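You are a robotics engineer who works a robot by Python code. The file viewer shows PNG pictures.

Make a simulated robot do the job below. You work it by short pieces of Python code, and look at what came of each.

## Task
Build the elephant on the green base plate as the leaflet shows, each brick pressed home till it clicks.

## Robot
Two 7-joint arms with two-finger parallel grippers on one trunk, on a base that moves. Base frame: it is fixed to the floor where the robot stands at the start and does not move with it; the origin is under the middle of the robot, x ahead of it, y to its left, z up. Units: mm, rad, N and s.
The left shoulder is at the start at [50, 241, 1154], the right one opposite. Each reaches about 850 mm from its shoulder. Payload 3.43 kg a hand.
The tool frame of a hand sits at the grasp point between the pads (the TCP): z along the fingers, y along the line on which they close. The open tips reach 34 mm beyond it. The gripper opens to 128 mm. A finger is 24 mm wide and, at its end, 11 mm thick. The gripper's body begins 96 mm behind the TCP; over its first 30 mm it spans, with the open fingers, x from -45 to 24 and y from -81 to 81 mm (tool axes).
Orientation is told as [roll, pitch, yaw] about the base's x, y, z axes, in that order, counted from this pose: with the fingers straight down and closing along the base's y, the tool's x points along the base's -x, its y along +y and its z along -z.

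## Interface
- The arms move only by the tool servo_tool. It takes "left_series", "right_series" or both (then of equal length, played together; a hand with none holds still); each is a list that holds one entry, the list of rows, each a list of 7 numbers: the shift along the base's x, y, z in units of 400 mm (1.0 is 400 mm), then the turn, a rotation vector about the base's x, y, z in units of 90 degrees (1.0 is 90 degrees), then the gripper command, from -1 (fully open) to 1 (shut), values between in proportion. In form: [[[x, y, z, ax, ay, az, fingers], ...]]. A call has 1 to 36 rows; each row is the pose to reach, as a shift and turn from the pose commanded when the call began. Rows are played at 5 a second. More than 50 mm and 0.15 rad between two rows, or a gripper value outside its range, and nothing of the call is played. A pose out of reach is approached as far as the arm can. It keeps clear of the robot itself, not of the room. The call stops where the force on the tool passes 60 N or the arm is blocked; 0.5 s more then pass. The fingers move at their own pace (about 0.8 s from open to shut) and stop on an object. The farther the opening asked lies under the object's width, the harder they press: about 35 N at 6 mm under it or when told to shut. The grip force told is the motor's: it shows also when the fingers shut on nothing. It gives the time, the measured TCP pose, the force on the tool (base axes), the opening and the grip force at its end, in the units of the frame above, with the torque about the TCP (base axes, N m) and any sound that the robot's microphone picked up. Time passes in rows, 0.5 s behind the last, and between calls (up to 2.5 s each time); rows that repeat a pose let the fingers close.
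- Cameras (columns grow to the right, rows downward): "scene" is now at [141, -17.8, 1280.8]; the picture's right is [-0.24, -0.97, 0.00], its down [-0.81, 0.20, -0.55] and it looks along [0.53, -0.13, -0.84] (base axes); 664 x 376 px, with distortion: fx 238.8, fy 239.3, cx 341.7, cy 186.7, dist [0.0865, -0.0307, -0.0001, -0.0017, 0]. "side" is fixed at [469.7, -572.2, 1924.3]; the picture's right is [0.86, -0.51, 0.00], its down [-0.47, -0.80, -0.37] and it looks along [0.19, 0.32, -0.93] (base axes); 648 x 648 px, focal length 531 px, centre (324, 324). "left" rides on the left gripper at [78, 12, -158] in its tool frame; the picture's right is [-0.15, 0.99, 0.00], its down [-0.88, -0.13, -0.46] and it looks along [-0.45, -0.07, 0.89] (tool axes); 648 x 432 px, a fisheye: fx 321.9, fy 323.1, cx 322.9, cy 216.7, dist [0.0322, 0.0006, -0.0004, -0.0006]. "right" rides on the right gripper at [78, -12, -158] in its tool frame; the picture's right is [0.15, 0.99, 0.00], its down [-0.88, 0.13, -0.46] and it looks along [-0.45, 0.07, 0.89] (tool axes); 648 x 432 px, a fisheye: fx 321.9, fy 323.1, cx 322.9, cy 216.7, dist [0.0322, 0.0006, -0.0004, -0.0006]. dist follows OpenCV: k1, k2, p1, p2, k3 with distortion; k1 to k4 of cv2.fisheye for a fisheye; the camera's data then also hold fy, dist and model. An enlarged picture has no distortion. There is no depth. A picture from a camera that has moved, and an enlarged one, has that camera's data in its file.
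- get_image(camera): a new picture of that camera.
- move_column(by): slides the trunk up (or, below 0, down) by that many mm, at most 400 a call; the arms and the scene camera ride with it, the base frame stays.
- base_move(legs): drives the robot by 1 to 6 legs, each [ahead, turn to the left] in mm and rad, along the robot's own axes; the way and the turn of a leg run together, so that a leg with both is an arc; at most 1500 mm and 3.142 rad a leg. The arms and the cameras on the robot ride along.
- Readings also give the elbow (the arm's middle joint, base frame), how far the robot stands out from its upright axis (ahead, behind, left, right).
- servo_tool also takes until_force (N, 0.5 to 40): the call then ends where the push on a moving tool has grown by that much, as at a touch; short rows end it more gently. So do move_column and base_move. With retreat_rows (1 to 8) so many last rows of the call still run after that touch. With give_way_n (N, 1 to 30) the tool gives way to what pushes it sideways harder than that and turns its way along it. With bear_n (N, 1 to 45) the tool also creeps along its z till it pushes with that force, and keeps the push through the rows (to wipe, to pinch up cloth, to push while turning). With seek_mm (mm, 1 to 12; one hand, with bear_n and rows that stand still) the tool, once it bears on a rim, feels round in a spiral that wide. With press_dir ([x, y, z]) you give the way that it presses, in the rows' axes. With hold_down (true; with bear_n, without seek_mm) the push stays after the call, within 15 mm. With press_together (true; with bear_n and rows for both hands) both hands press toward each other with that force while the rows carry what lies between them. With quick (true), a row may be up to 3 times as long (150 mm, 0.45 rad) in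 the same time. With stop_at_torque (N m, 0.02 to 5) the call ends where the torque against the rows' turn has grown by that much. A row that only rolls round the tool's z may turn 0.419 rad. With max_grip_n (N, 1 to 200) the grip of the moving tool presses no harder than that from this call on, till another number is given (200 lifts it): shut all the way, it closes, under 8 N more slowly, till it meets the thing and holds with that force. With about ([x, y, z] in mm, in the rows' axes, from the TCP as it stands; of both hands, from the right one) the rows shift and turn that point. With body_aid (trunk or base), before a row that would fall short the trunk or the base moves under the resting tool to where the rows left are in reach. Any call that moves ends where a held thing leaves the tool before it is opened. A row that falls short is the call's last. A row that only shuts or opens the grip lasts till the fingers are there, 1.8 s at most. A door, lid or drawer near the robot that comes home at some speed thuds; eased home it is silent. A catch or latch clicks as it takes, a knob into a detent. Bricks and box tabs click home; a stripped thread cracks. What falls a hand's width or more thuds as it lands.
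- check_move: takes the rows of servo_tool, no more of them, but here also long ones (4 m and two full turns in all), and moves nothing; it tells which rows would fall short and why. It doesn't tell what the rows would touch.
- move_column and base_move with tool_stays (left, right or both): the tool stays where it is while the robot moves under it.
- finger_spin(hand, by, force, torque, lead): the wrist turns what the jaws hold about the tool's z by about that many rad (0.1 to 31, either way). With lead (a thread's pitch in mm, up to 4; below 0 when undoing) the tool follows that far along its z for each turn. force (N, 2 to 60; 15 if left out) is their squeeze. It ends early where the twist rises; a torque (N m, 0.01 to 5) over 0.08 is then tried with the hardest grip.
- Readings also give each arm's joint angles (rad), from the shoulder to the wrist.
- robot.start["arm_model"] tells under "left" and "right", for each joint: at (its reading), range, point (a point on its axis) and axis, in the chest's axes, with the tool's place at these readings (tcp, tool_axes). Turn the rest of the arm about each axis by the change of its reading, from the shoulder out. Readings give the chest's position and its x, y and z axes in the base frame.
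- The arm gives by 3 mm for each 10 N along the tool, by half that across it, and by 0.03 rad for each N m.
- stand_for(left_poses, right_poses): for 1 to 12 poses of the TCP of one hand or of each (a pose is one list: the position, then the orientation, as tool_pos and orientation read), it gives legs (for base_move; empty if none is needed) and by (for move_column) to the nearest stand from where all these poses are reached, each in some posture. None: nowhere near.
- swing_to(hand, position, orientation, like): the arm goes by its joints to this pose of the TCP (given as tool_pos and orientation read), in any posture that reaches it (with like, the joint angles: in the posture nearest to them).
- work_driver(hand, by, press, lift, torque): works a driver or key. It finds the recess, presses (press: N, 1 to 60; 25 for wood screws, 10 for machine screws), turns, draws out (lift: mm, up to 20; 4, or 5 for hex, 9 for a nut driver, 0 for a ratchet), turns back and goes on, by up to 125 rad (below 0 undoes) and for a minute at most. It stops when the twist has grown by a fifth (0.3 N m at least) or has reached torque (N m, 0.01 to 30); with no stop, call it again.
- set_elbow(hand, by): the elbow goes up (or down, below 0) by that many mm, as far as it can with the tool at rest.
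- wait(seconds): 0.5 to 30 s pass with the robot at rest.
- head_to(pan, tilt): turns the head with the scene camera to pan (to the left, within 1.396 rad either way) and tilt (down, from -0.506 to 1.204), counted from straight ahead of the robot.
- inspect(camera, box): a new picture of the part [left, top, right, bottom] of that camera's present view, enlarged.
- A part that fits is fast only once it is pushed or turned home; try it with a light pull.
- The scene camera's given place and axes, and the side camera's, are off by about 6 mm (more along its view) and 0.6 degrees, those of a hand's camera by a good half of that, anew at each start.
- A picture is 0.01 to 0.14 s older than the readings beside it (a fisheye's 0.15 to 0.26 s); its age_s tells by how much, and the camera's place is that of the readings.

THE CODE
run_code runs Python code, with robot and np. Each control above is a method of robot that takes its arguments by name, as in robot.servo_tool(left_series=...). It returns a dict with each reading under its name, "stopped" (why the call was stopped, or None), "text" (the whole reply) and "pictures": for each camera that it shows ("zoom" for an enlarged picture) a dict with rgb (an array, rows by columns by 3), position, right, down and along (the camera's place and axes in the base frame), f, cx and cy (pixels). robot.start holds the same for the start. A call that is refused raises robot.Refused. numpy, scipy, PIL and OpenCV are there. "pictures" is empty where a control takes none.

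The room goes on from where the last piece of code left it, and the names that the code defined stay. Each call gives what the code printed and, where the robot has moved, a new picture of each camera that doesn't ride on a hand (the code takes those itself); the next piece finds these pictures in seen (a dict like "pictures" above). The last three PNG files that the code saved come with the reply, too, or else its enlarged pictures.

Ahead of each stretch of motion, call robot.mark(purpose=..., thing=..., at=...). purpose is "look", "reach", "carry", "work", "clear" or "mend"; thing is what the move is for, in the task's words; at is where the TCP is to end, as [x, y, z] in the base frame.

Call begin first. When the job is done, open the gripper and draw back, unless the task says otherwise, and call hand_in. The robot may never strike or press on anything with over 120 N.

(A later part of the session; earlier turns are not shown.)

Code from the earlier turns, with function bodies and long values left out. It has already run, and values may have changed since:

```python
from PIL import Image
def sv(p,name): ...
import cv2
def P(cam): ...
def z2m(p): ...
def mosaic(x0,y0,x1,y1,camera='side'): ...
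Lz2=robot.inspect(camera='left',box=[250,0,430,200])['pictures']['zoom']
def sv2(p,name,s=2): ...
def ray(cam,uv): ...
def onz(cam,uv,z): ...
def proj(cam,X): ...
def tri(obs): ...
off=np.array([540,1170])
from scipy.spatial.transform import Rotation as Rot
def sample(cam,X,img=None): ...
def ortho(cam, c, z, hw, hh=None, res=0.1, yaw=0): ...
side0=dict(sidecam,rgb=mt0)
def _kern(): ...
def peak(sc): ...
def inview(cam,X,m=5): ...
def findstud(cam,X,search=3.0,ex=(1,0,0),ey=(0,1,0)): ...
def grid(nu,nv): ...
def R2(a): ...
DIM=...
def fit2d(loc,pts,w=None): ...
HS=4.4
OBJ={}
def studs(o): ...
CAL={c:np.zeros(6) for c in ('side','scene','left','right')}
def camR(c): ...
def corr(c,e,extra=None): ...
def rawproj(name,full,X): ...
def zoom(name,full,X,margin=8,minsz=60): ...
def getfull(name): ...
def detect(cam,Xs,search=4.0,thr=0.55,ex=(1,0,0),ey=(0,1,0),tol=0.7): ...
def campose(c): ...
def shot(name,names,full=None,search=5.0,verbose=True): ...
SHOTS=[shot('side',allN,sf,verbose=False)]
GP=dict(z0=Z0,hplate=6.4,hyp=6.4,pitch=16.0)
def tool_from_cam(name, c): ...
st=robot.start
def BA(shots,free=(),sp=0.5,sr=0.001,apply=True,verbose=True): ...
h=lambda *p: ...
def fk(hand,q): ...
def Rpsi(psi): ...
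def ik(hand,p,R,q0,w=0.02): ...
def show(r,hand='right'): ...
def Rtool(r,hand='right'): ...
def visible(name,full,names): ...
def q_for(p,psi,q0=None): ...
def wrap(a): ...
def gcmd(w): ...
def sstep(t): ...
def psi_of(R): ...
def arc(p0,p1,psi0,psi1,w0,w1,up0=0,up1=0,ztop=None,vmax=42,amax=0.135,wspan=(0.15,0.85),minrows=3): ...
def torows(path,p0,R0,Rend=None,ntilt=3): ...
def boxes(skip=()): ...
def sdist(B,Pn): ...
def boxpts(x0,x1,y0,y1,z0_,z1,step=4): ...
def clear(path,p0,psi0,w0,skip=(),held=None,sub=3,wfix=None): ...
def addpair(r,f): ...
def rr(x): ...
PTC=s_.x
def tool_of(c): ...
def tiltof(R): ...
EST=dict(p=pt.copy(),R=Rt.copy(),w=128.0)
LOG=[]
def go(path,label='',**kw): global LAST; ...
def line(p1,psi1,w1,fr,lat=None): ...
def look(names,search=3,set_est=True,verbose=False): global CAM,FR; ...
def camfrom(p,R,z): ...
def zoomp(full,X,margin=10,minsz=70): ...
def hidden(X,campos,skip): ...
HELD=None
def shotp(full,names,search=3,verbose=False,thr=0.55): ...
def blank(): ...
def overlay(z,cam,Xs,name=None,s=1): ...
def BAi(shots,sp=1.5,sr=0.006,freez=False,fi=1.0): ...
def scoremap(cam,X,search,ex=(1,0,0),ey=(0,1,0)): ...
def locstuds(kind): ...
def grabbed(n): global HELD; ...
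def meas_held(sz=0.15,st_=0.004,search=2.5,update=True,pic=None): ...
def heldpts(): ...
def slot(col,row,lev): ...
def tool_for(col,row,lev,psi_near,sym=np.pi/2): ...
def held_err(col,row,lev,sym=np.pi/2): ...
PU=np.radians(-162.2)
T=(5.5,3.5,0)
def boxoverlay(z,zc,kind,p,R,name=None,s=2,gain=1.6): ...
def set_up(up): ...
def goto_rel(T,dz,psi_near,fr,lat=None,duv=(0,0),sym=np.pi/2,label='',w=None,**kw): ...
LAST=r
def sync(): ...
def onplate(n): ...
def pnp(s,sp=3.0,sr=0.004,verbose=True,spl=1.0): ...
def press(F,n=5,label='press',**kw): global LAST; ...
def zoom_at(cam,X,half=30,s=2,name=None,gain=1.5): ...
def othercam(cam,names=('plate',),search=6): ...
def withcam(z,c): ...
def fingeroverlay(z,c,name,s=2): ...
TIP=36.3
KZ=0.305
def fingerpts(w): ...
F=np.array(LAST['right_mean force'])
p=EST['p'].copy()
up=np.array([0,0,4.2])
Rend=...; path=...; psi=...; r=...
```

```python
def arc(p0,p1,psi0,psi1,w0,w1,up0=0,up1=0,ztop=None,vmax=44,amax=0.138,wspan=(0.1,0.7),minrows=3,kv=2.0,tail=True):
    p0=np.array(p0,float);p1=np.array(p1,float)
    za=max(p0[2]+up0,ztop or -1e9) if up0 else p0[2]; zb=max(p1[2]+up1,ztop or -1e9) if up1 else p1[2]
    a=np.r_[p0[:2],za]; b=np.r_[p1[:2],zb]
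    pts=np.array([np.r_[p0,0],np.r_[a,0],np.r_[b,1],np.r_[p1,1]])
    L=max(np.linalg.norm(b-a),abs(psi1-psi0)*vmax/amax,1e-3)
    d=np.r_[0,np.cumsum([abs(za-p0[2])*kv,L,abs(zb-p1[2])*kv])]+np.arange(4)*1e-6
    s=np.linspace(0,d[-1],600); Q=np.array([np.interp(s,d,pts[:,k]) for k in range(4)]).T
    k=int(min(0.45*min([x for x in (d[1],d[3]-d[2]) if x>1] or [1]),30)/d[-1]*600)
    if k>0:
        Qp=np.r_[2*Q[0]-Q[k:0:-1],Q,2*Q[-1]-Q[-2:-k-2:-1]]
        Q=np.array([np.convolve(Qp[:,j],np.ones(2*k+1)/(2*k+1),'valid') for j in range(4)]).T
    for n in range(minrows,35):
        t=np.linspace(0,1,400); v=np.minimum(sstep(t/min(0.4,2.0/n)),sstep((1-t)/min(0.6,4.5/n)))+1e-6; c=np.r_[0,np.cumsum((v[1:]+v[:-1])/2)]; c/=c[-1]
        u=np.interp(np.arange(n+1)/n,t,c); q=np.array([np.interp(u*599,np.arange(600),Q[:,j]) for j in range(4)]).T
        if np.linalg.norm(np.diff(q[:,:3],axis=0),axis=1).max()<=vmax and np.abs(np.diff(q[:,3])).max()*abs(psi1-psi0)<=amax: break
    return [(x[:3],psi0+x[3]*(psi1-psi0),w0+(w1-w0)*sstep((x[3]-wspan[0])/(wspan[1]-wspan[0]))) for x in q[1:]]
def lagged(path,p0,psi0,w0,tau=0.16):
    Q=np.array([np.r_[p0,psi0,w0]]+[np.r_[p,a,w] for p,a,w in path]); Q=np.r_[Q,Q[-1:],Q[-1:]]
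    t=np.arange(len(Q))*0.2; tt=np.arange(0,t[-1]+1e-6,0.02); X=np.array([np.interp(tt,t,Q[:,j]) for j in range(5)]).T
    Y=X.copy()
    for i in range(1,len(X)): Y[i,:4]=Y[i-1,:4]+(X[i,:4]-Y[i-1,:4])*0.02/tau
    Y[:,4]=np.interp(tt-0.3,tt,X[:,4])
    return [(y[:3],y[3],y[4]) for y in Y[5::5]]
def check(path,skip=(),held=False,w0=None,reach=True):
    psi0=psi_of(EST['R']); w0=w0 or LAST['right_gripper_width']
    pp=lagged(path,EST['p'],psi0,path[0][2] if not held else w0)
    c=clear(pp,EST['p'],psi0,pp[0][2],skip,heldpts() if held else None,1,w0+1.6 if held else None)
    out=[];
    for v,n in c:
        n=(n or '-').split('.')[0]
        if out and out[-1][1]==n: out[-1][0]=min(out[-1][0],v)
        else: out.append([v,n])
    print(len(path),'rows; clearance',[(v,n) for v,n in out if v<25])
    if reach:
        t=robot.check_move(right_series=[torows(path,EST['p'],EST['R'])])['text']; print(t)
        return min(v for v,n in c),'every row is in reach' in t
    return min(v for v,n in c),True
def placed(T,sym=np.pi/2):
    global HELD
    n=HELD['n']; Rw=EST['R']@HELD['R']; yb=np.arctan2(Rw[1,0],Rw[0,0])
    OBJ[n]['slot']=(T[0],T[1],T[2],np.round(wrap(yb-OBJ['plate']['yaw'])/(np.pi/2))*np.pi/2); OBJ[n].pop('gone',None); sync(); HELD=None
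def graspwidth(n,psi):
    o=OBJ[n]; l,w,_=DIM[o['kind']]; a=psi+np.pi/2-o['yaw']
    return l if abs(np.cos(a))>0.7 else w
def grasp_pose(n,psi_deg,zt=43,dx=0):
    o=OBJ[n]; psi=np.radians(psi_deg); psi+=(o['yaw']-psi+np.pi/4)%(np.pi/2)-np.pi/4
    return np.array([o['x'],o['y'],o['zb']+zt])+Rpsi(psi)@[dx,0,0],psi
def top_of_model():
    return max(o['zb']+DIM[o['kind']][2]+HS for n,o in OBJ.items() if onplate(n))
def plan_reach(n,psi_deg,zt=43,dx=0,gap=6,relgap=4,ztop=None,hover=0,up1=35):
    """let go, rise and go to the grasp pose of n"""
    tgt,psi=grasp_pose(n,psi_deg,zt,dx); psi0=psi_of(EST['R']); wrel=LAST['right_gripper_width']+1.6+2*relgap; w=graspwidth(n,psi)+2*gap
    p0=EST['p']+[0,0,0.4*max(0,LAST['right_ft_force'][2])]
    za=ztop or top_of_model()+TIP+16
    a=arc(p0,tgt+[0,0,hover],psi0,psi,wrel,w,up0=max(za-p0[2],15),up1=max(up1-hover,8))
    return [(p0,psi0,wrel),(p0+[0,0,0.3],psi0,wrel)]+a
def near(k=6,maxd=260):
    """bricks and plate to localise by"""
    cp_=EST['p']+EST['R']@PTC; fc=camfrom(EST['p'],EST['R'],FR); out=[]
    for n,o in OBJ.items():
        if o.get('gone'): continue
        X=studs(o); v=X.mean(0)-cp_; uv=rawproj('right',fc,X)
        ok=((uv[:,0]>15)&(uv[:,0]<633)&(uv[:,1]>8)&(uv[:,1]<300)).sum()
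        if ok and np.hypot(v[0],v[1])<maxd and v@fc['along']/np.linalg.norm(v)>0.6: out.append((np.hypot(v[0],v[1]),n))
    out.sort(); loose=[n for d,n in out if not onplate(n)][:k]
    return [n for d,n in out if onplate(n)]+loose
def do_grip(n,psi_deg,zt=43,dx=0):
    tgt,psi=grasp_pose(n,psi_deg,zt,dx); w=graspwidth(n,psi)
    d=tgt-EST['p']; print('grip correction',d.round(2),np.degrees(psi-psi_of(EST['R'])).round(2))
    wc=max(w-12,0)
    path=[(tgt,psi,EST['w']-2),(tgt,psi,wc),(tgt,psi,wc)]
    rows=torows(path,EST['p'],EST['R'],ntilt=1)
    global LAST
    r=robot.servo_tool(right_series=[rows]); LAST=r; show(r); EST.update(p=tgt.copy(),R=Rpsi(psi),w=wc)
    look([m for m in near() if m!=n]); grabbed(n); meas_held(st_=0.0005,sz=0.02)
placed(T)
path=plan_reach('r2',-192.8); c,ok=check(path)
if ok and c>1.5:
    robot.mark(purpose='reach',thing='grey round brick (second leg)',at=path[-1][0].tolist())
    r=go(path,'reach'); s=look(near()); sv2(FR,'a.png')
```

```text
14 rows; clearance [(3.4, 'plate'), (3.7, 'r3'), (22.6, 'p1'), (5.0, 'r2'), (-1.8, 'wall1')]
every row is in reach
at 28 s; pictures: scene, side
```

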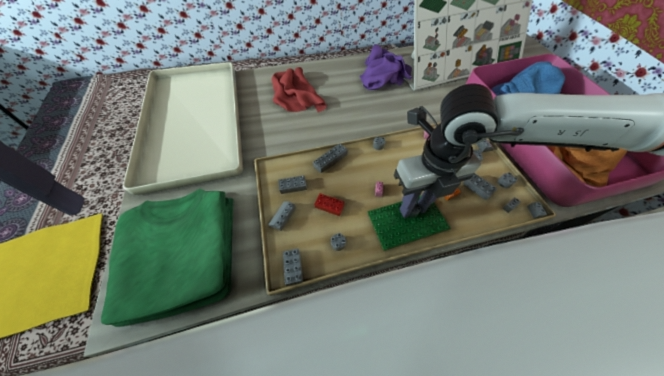

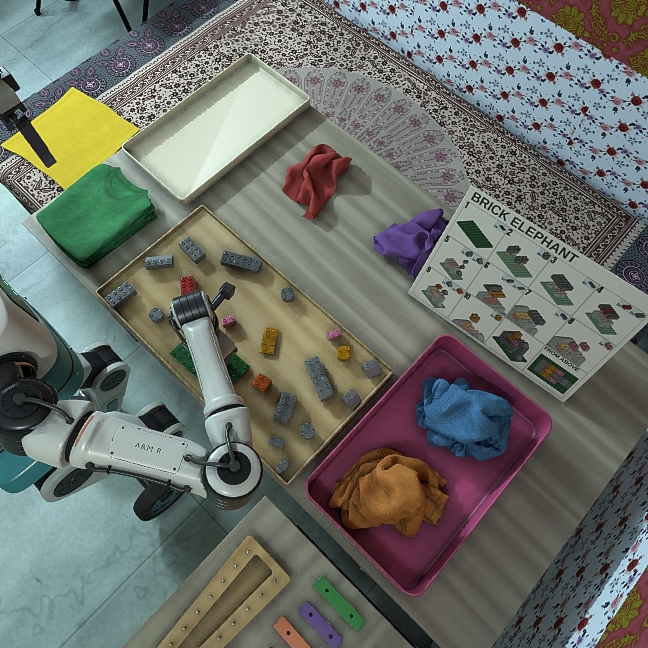

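```python
sc0=corr(side0,CAL['side'])
for k_,(a,b) in enumerate([((sc0,np.array([40,582])+off),(corr(Lz2,CAL['left'],SHOTS[1]['extra']),np.array([872,8])/2))]):
    print(tri([a,b]))
TC=[onz(sc0,np.array(p)+off,GP['z0']+8.5)[:2] for p in ((38,582),(674,64),(1821,1055),(1184,1738))]
print(np.round(TC,1))
im=ortho(sc0,(540,-120),GP['z0']+8.5,370,270,res=0.4).copy()
def w2o(X): X=np.atleast_2d(X); return np.c_[(370-(X[:,1]+120))/0.4,(270-(X[:,0]-540))/0.4]
for i in range(4): cv2.line(im,tuple(w2o(TC[i])[0].astype(int)),tuple(w2o(TC[(i+1)%4])[0].astype(int)),(255,0,0),1)
PICK=[('r2',-192.8),('r2',-102.8),('r1',-144.9),('r4',-152.5),('L1',-46.1),('L2',-187.7),('gB',-167.1),('red',-20.3),('gC',-49.2),('sB',-77.8),('t1',-141.5),('t2',-85.1),('t2',-175),('s4',-113),('yp',-40.2),('gA',-167.2),('p1',-96.8),('p2',-101.4),('sA',-96.6),('or',-62.8),('ry',-115.8),('ry',-25.8)]
done=['r3']
for n,ps in PICK:
    tgt,psi=grasp_pose(n,ps,43 if n!='yp' else 37.5); w=graspwidth(n,psi)+10
    Pn=fingerpts(w)@Rpsi(psi).T+tgt
    print(n,ps,sdist(boxes(done+[n]),Pn),end=' | '); done.append(n)
    for sg in(-1,1):
        q=np.array([[12,sg*w/2,0],[-12,sg*w/2,0],[-12,sg*(w/2+12),0],[12,sg*(w/2+12),0]])@Rpsi(psi).T+tgt
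        cv2.polylines(im,[w2o(q).round().astype(np.int32)],True,(0,0,255),1)
Image.fromarray(im).save('a.png')
```

```text
(array([285.14991651, 165.13652727, 792.03502132]), [0.2, 0.2])
[[ 284.7  165.4]
 [ 604.1  258.9]
 [ 783.1 -349.4]
 [ 462.1 -443.4]]
r2 -192.8 (-0.3, 'wall1') | r2 -102.8 (-3.1, 'wall1') | r1 -144.9 (33.4, 'wall3') | r4 -152.5 (6.4, 'wall2') | L1 -46.1 (6.3, 'wall1') | L2 -187.7 (14.4, 'sB') | gB -167.1 (27.3, 'wall0') | red -20.3 (30.8, 's4') | gC -49.2 (17.0, 't1') | sB -77.8 (6.5, 'wall2') | t1 -141.5 (10.6, 't2') | t2 -85.1 (-3.3, 'wall3') | t2 -175 (-0.6, 'wall3') | s4 -113 (0.9, 'wall0') | yp -40.2 (24.5, 'plate') | gA -167.2 (13.6, 'wall0') | p1 -96.8 (10.3, 'plate') | p2 -101.4 (-3.0, 'wall1') | sA -96.6 (-3.3, 'wall1') | or -62.8 (32.3, 'plate') | ry -115.8 (11.4, 'wall1') | ry -25.8 (13.0, 'wall1') |
at 28 s; pictures: a.png
```

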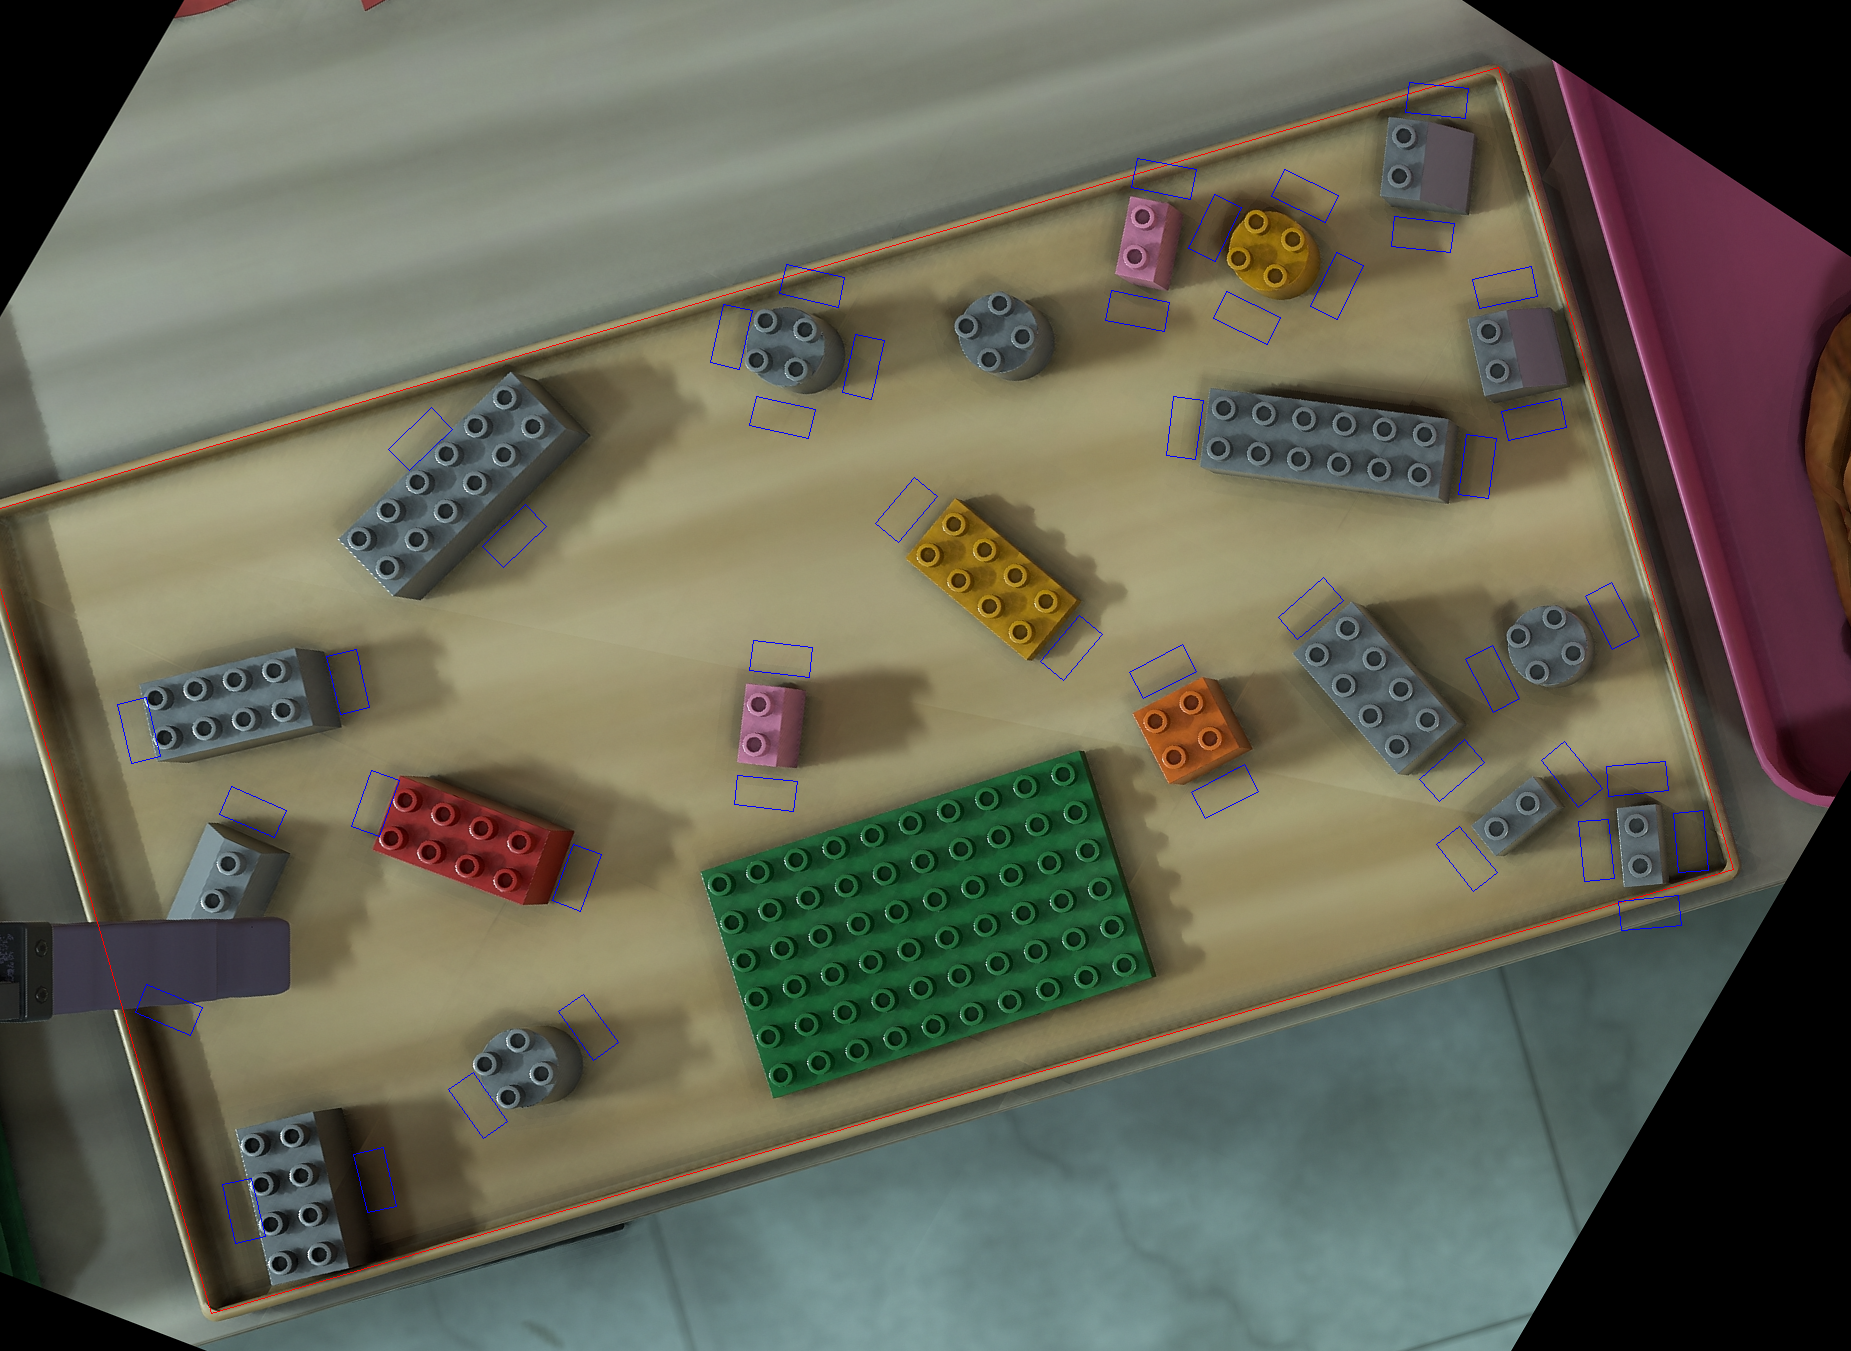

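```python
def tail(path,dz=0.4):
    p,a,w=path[-1]; n=len(path)
    out=[(q+[0,0,dz*min(1,max(0,(i-(n-5))/4))],b,ww) for i,(q,b,ww) in enumerate(path)]
    return out+[(p,a,w)]
def reach(n,psi_deg,thing,zt=43,dx=0,gap=5,hover=26,run=True,minc=1.5,**kw):
    path=tail(plan_reach(n,psi_deg,zt,dx,gap,hover=hover,up1=hover+10,**kw)); c,ok=check(path)
    tgt,psi=grasp_pose(n,psi_deg,zt,dx)
    print('at grasp',sdist(boxes([n]),fingerpts(path[-1][2])@Rpsi(psi).T+tgt))
    if not(run and ok and c>minc): print('NOT RUN'); return False
    robot.mark(purpose='reach',thing=thing,at=tgt.round(1).tolist())
    go(path,'reach'); look(near()); return True
def pick(n,psi_deg,zt=43,dx=0):
    global LAST
    tgt,psi=grasp_pose(n,psi_deg,zt,dx); w=graspwidth(n,psi); wc=max(w-12,0); w0=EST['w']
    print('pick move',(tgt-EST['p']).round(2),np.degrees(psi-psi_of(EST['R'])).round(2))
    path=line(tgt,psi,w0,[0.15,0.5,0.82,0.96,1],[0.7,1,1,1,1])+[(tgt,psi,wc),(tgt,psi,wc)]
    go(path,'pick')
    look([m for m in near() if m!=n]); grabbed(n); meas_held(st_=0.0005,sz=0.02)
def carry(T,psi_near,thing,dz,duv=(0,0),sym=np.pi/2,ztop=None,run=True,minc=1.5,up0=30,up1=10):
    pS,RS,_=tool_for(*T,psi_near,sym); psi=psi_of(RS); tgt=pS+np.r_[R2(OBJ['plate']['yaw'])@np.array(duv,float),dz]
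    path=tail(arc(EST['p'],tgt,psi_of(EST['R']),psi,EST['w'],EST['w'],up0=up0,up1=up1,ztop=ztop))
    c,ok=check(path,held=True)
    if not(run and ok and c>minc): print('NOT RUN'); return False
    robot.mark(purpose='carry',thing=thing,at=pS.round(1).tolist())
    go(path,'carry',Rend=Rot.from_matrix(RS@Rpsi(psi).T).as_rotvec()); look(near(),search=4.5); meas_held(st_=0.0005,sz=0.02); held_err(*T,sym); return True
reach('r2',-192.8,'grey round brick (second leg)',dx=-4,gap=4); sv2(FR,'a.png')
```

```text
13 rows; clearance [(3.4, 'plate'), (3.7, 'r3'), (23.0, 'p1'), (11.7, 'r2')]
every row is in reach
at grasp (3.7, 'wall1')
reach 13 rows time_s=30.4; stopped=None; tool_pos=[663.0, -69.5, 852.0]; orientation=[-0.008, 0.011, 2.919]; ft_force=[-0.7, -0.3, -0.1]; torque=[0.01, -0.03, 0.02]; gripper_width=39.3; grasp_force=0.2; joint angles=[1.344, 0.641, -1.415, 1.339, -1.758, 1.536, 1.178]
  extra {"right joints allow a turn about the tool's z of": [1.745, -4.189]}
pnp n 31 rms 0.059 e [2.7 2.2 1. ] [-3.5  5.6  0. ] plate moved [0. 0.] 0.0 r2:4:0.04 p2:2:0.05 yp:1:0.11 L1:9:0.02 ry:4:0.05 L2:11:0.04
tool [664.68 -67.86 852.66] psi -192.71 tilt [ 4.5 -5.6] | vs est [-0.9   0.05 -0.  ] 0.08 | vs read [1.7 1.6 0.7]
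at 30 s; pictures: scene, side, a.png
```

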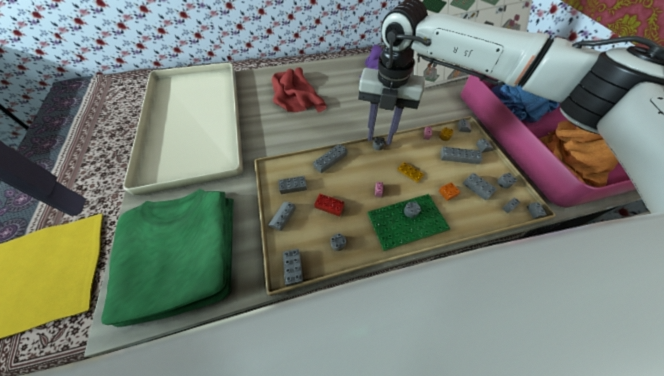

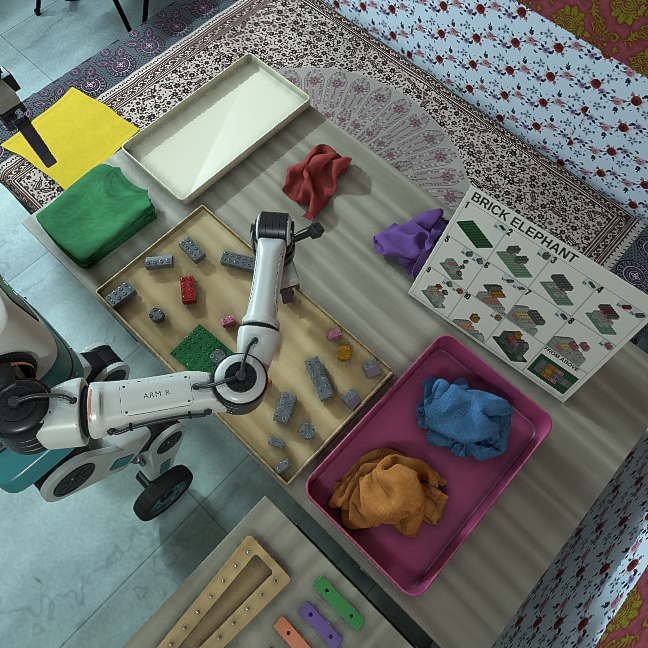

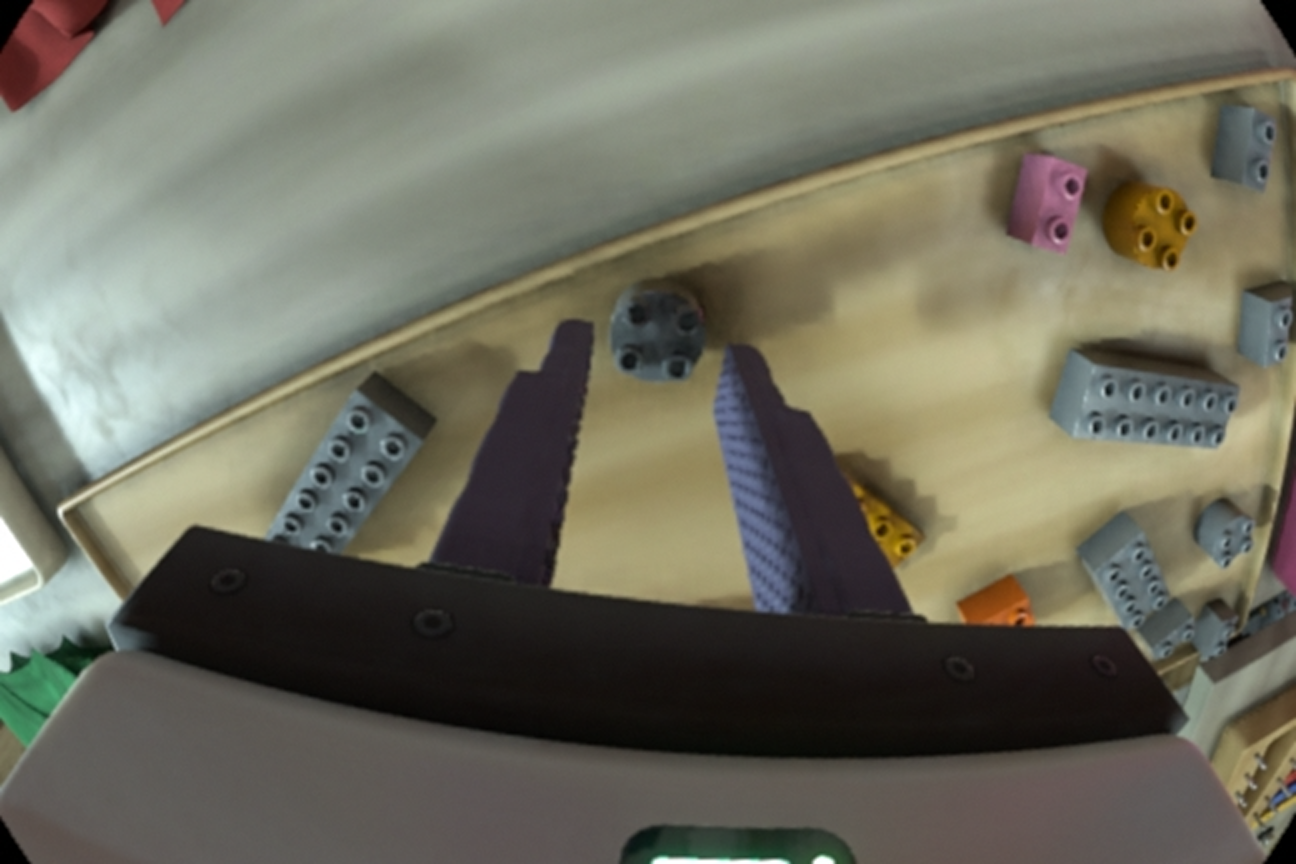

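```python
pick('r2',-192.8,dx=-4)
T=(1.5,3.5,0)
if abs(LAST['right_gripper_width']-30.3)<1.2: carry(T,PU,'grey round brick (second leg)',8.5,ztop=868)
sv2(FR,'a.png')
```

```text
pick move [  0.9   -0.05 -26.  ] -0.08
pick 7 rows time_s=32.5; stopped=None; tool_pos=[663.6, -69.7, 824.6]; orientation=[0.003, 0.003, 2.918]; ft_force=[-0.1, 0.3, -0.3]; torque=[0.03, 0.01, 0.02]; gripper_width=30.1; grasp_force=34.7; joint angles=[1.307, 0.616, -1.431, 1.293, -1.777, 1.497, 1.161]
  extra {'left_mean force': [-0.21, -0.23, 0.15], 'right_mean force': [0.54, -0.16, 0.07], "right joints allow a turn about the tool's z of": [1.92, -4.189]}
pnp n 25 rms 0.044 e [2.1 1.4 0.2] [-2.9  6.   1.2] plate moved [0. 0.] 0.0 p2:2:0.01 yp:2:0.06 L1:6:0.02 ry:4:0.06 L2:11:0.01
tool [665.59 -67.33 825.6 ] psi -192.7 tilt [-4.7  2.6] | vs est [ 0.01  0.58 -1.06] 0.09 | vs read [2.  2.4 1. ]
held 3 / 4 score 0.64 rms 0.043 change [-0.12 -0.46  0.  ] [ 0.  -0.   9.7] p [ 4.06 -0.1  41.93] yaw 0.65 up [-1.5  5.1]
13 rows; clearance [(5.6, 'wall1'), (18.7, 'p1'), (22.2, 'r3'), (4.1, 'plate')]
every row is in reach
carry 13 rows time_s=35.4; stopped=None; tool_pos=[436.5, -73.5, 839.7]; orientation=[0.003, 0.006, -2.799]; ft_force=[0.6, -0.6, -0.7]; torque=[0.01, 0.0, -0.03]; gripper_width=30.1; grasp_force=34.9; joint angles=[1.234, 0.878, -1.503, 2.251, -1.864, 1.559, 1.295]
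  extra {"right joints allow a turn about the tool's z of": [1.745, -4.363]}
pnp n 59 rms 0.047 e [2.4 2.7 2.4] [-4.   1.1  2.4] plate moved [-0.83  0.07] 0.07 r3:4:0.03 plate:21:0.01 p1:2:0.12 red:8:0.03 r1:4:0.10 yp:8:0.02 or:4:0.04 gA:8:0.01
tool [437.27 -70.91 840.8 ] psi -160.34 tilt [-6.3 -4.8] | vs est [-0.33 -0.42  0.3 ] -0.25 | vs read [0.8 2.6 1.1]
held 4 / 4 score 0.69 rms 0.128 change [-0.01  0.03 -0.  ] [ -0.   -0.1 -15.9] p [ 4.05 -0.07 41.93] yaw -0.27 up [-1.4  5.2]
brick vs seat: u 0.80 v 0.53 z 8.81 yaw 0.60 deg, lean(u,v) [-2.4 -3.8] mrad
at 35 s; pictures: scene, side, a.png
```

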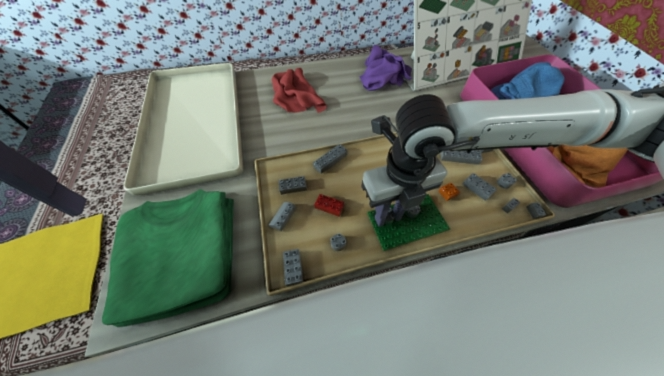

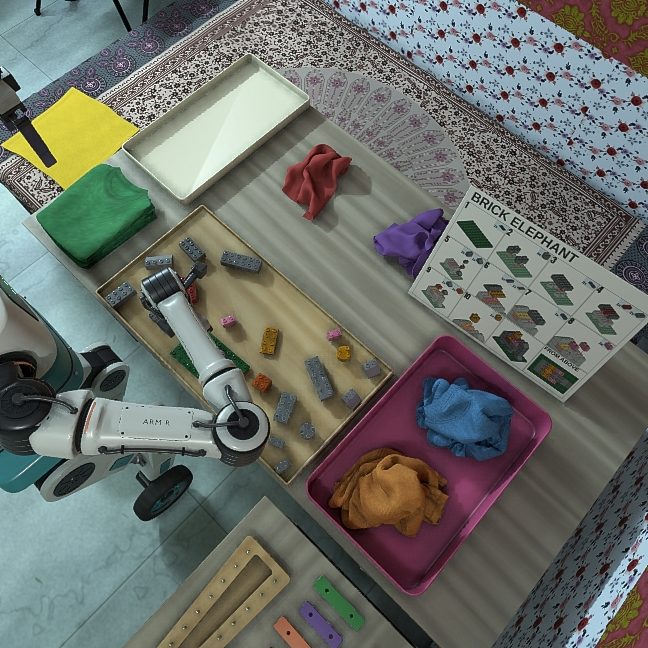

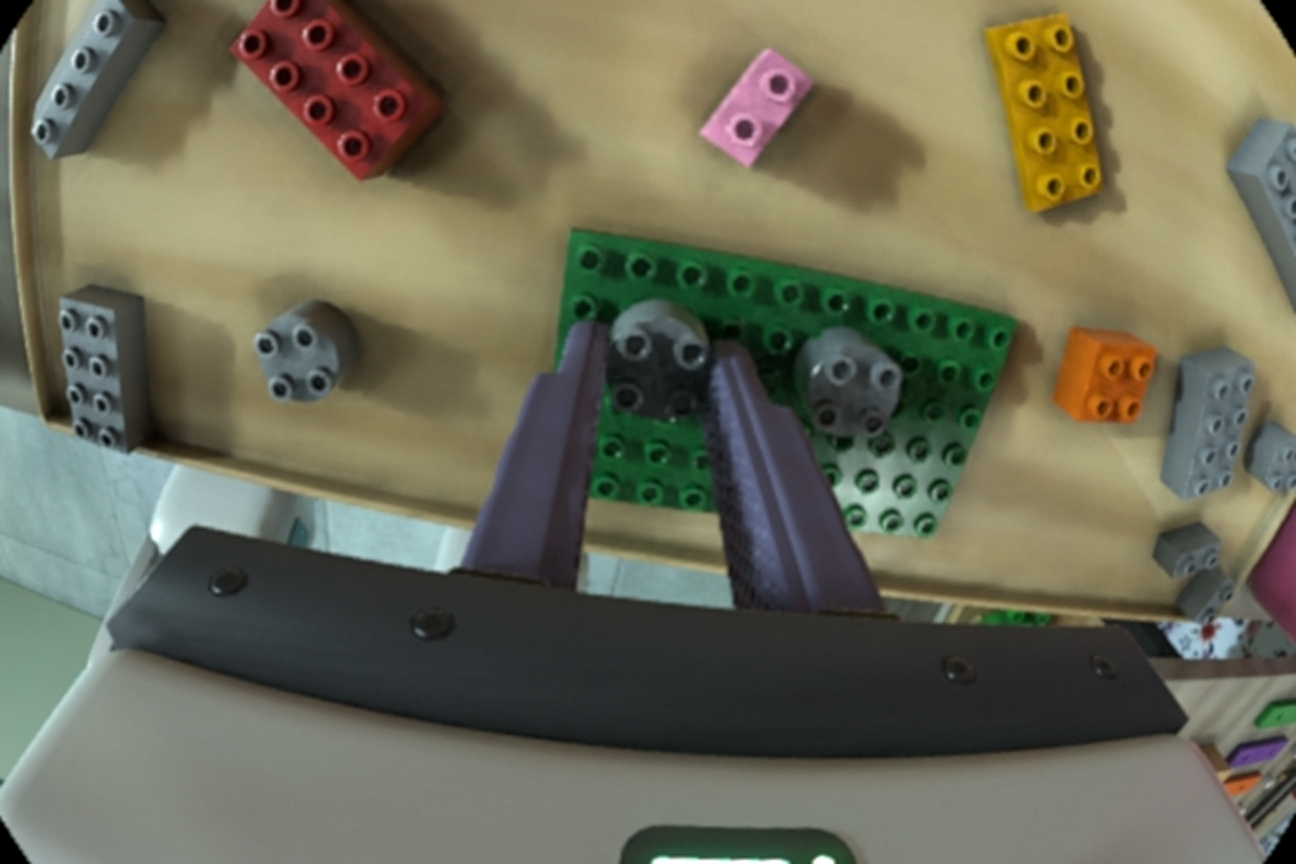

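```python
r=robot.wait(seconds=0.5); LAST=r; show(r)
look(near()); meas_held(st_=0.0005,sz=0.02,pic='a.png'); held_err(*T);
```

```text
time_s=35.9; stopped=None; tool_pos=[436.6, -73.6, 839.7]; orientation=[0.003, 0.006, -2.799]; ft_force=[-0.5, -0.6, 0.8]; torque=[0.01, 0.0, 0.0]; gripper_width=30.1; grasp_force=34.7; joint angles=[1.234, 0.878, -1.503, 2.251, -1.864, 1.559, 1.295]
  extra {'left_mean force': [-0.13, -0.01, 0.12], 'right_mean force': [-0.06, 0.58, 0.18]}
pnp n 59 rms 0.05 e [2.4 2.6 1.6] [-4.   1.3  2.9] plate moved [-0.  0.] -0.01 r3:4:0.04 plate:21:0.01 p1:2:0.13 red:8:0.02 r1:4:0.12 yp:8:0.02 or:4:0.08 gA:8:0.01
tool [437.4  -71.15 839.98] psi -160.33 tilt [-6.4 -4.7] | vs est [ 0.12 -0.24 -0.81] 0.01 | vs read [0.8 2.5 0.3]
held 4 / 4 score 0.7 rms 0.123 change [-0.01  0.   -0.  ] [-0.  -0.1 -0.5] p [ 4.05 -0.07 41.93] yaw -0.3 up [-1.3  5.2]
brick vs seat: u 1.06 v 0.55 z 8.00 yaw 0.64 deg, lean(u,v) [-2.4 -3.6] mrad
at 36 s; pictures: scene, side, a.png
```

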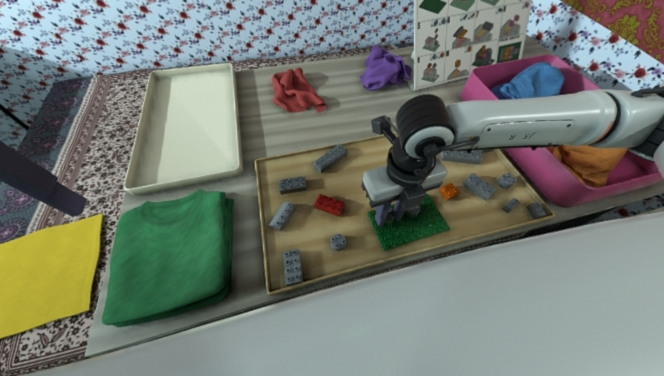

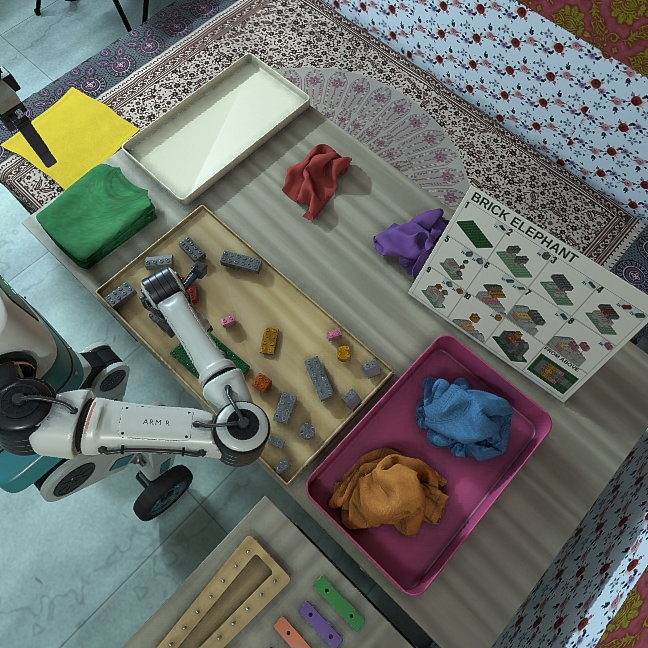

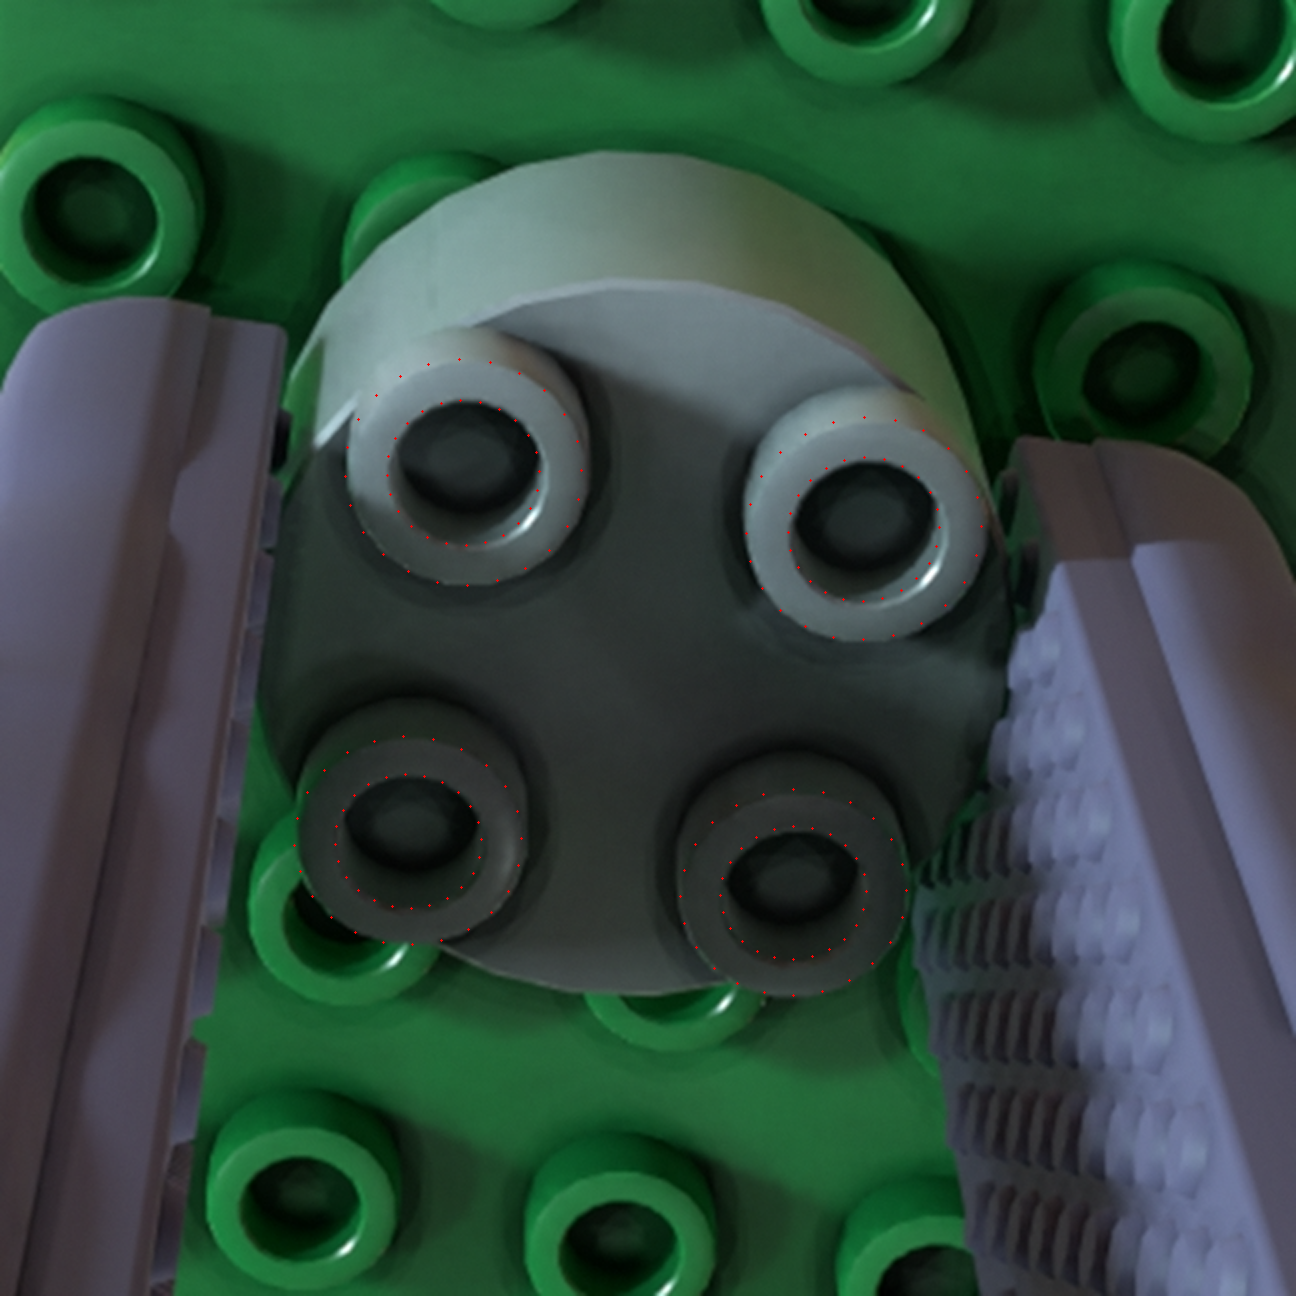

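```python
def seat(T,psi_near,thing,F=24,sym=np.pi/2,duv=(0,0),pre=None,gain=0.6):
    pS,RS,_=tool_for(*T,psi_near,sym); psi=psi_of(RS)
    # take out only part of the tilt (the arm overshoots small turns)
    RS=Rot.from_rotvec((1-gain)*np.r_[Rot.from_matrix(EST['R']@RS.T).as_rotvec()[:2],0]).as_matrix()@RS
    pS=slot(*T)-RS@HELD['p']+np.r_[R2(OBJ['plate']['yaw'])@np.array(duv,float),0]
    Rend=Rot.from_matrix(RS@Rpsi(psi).T).as_rotvec(); z0_=EST['p'][2]-pS[2]
    zs_=pre if pre is not None else [v for v in (z0_-0.6,max(z0_-1.8,5.2),4.6,3.2) if v>3 and v<z0_] 
    zs_=list(zs_)+list(np.arange(1.6,-F*0.42-5,-2.0))
    path=[(pS+[0,0,z_],psi,EST['w']) for z_ in zs_]
    robot.mark(purpose='work',thing='press home: '+thing,at=pS.round(1).tolist())
    global LAST
    rows=torows(path,EST['p'],EST['R'],Rend,ntilt=1)
    r=robot.servo_tool(right_series=[rows],until_force=F); prev=LAST; LAST=r; show(r); LOG.append((thing,r['text']))
    EST['p']=np.r_[pS[:2],EST['p'][2]+r['right_tool_pos'][2]-prev['right_tool_pos'][2]]; EST['R']=RS
    look(near(),search=4); meas_held(st_=0.0005,sz=0.02); e=held_err(*T,sym)
    ok='click' in str(r.get('heard')) and abs(e[2])<0.8
    print('HEARD',r.get('heard'),'OK' if ok else 'NOT SEATED'); return ok
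def show(r,hand='right'):
    keys=['time_s',hand+'_tool_pos',hand+'_ft_force',hand+'_torque',hand+'_gripper_width',hand+'_grasp_force',hand+'_joint angles']
    print('; '.join(f"{k.replace(hand+'_','')}={np.round(r[k],2).tolist()}" for k in keys),'| STOP: '+r['stopped'][:75] if r['stopped'] else '')
    extra={k:v for k,v in r.items() if k not in st and 'mean force' not in k and 'joints allow' not in k and not k.startswith('stopped')}
    if extra: print('  extra',extra)
ok=seat(T,PU,'grey round brick (second leg)'); blank()
```

```text
time_s=38.9; tool_pos=[435.5, -71.6, 831.8]; ft_force=[-0.5, -0.3, 3.5]; torque=[0.0, 0.01, 0.03]; gripper_width=30.1; grasp_force=34.6; joint angles=[1.22, 0.87, -1.51, 2.24, -1.88, 1.55, 1.3] | STOP: stopped in row 12 (right hand): the force on the tool changed by as much as
  extra {'heard': 'click'}
pnp n 59 rms 0.056 e [1.6 2.3 0.1] [-3.9  1.4 -0.1] plate moved [0.41 0.34] -0.16 r3:4:0.05 plate:21:0.00 p1:2:0.15 red:8:0.02 r1:4:0.11 yp:8:0.04 or:4:0.07 gA:8:0.02
tool [437.34 -69.95 832.07] psi -160.8 tilt [-6.4  1.5] | vs est [ 0.71  0.36 -0.01] 0.17 | vs read [1.8 1.6 0.3]
held 4 / 4 score 0.7 rms 0.121 change [ 0.  0. -0.] [-0.  -0.1  0.7] p [ 4.05 -0.07 41.93] yaw -0.26 up [-1.2  5.2]
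brick vs seat: u -0.00 v 0.01 z 0.07 yaw 0.29 deg, lean(u,v) [-0.4  2.3] mrad
HEARD click OK
at 39 s; pictures: scene, side
```

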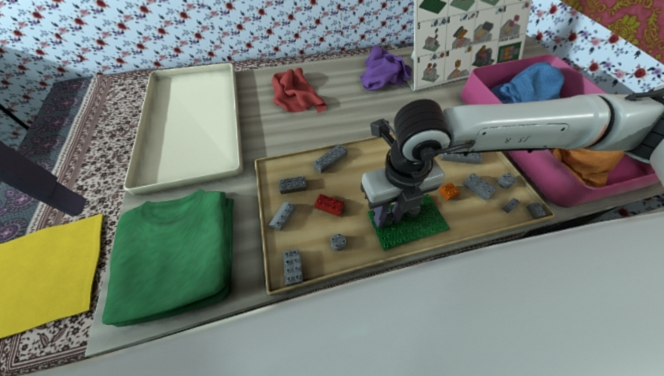

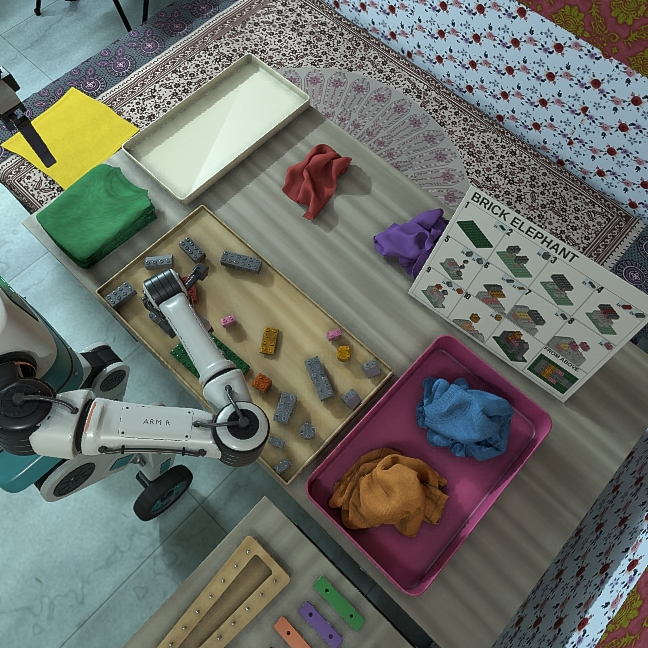

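```python
placed(T)
if reach('r1',-144.9,'grey round brick (third leg)',zt=44):
    pick('r1',-144.9,zt=44); T=(1.5,1.5,0)
    if abs(LAST['right_gripper_width']-30.3)<1.2: carry(T,PU,'grey round brick (third leg)',9,duv=(0,-3),ztop=866)
sv2(FR,'a.png')
```

```text
11 rows; clearance [(1.5, 'plate'), (3.7, 'r2'), (13.1, 'r1')]
every row is in reach
at grasp (33.4, 'wall3')
NOT RUN
at 39 s; pictures: scene, side, a.png
```

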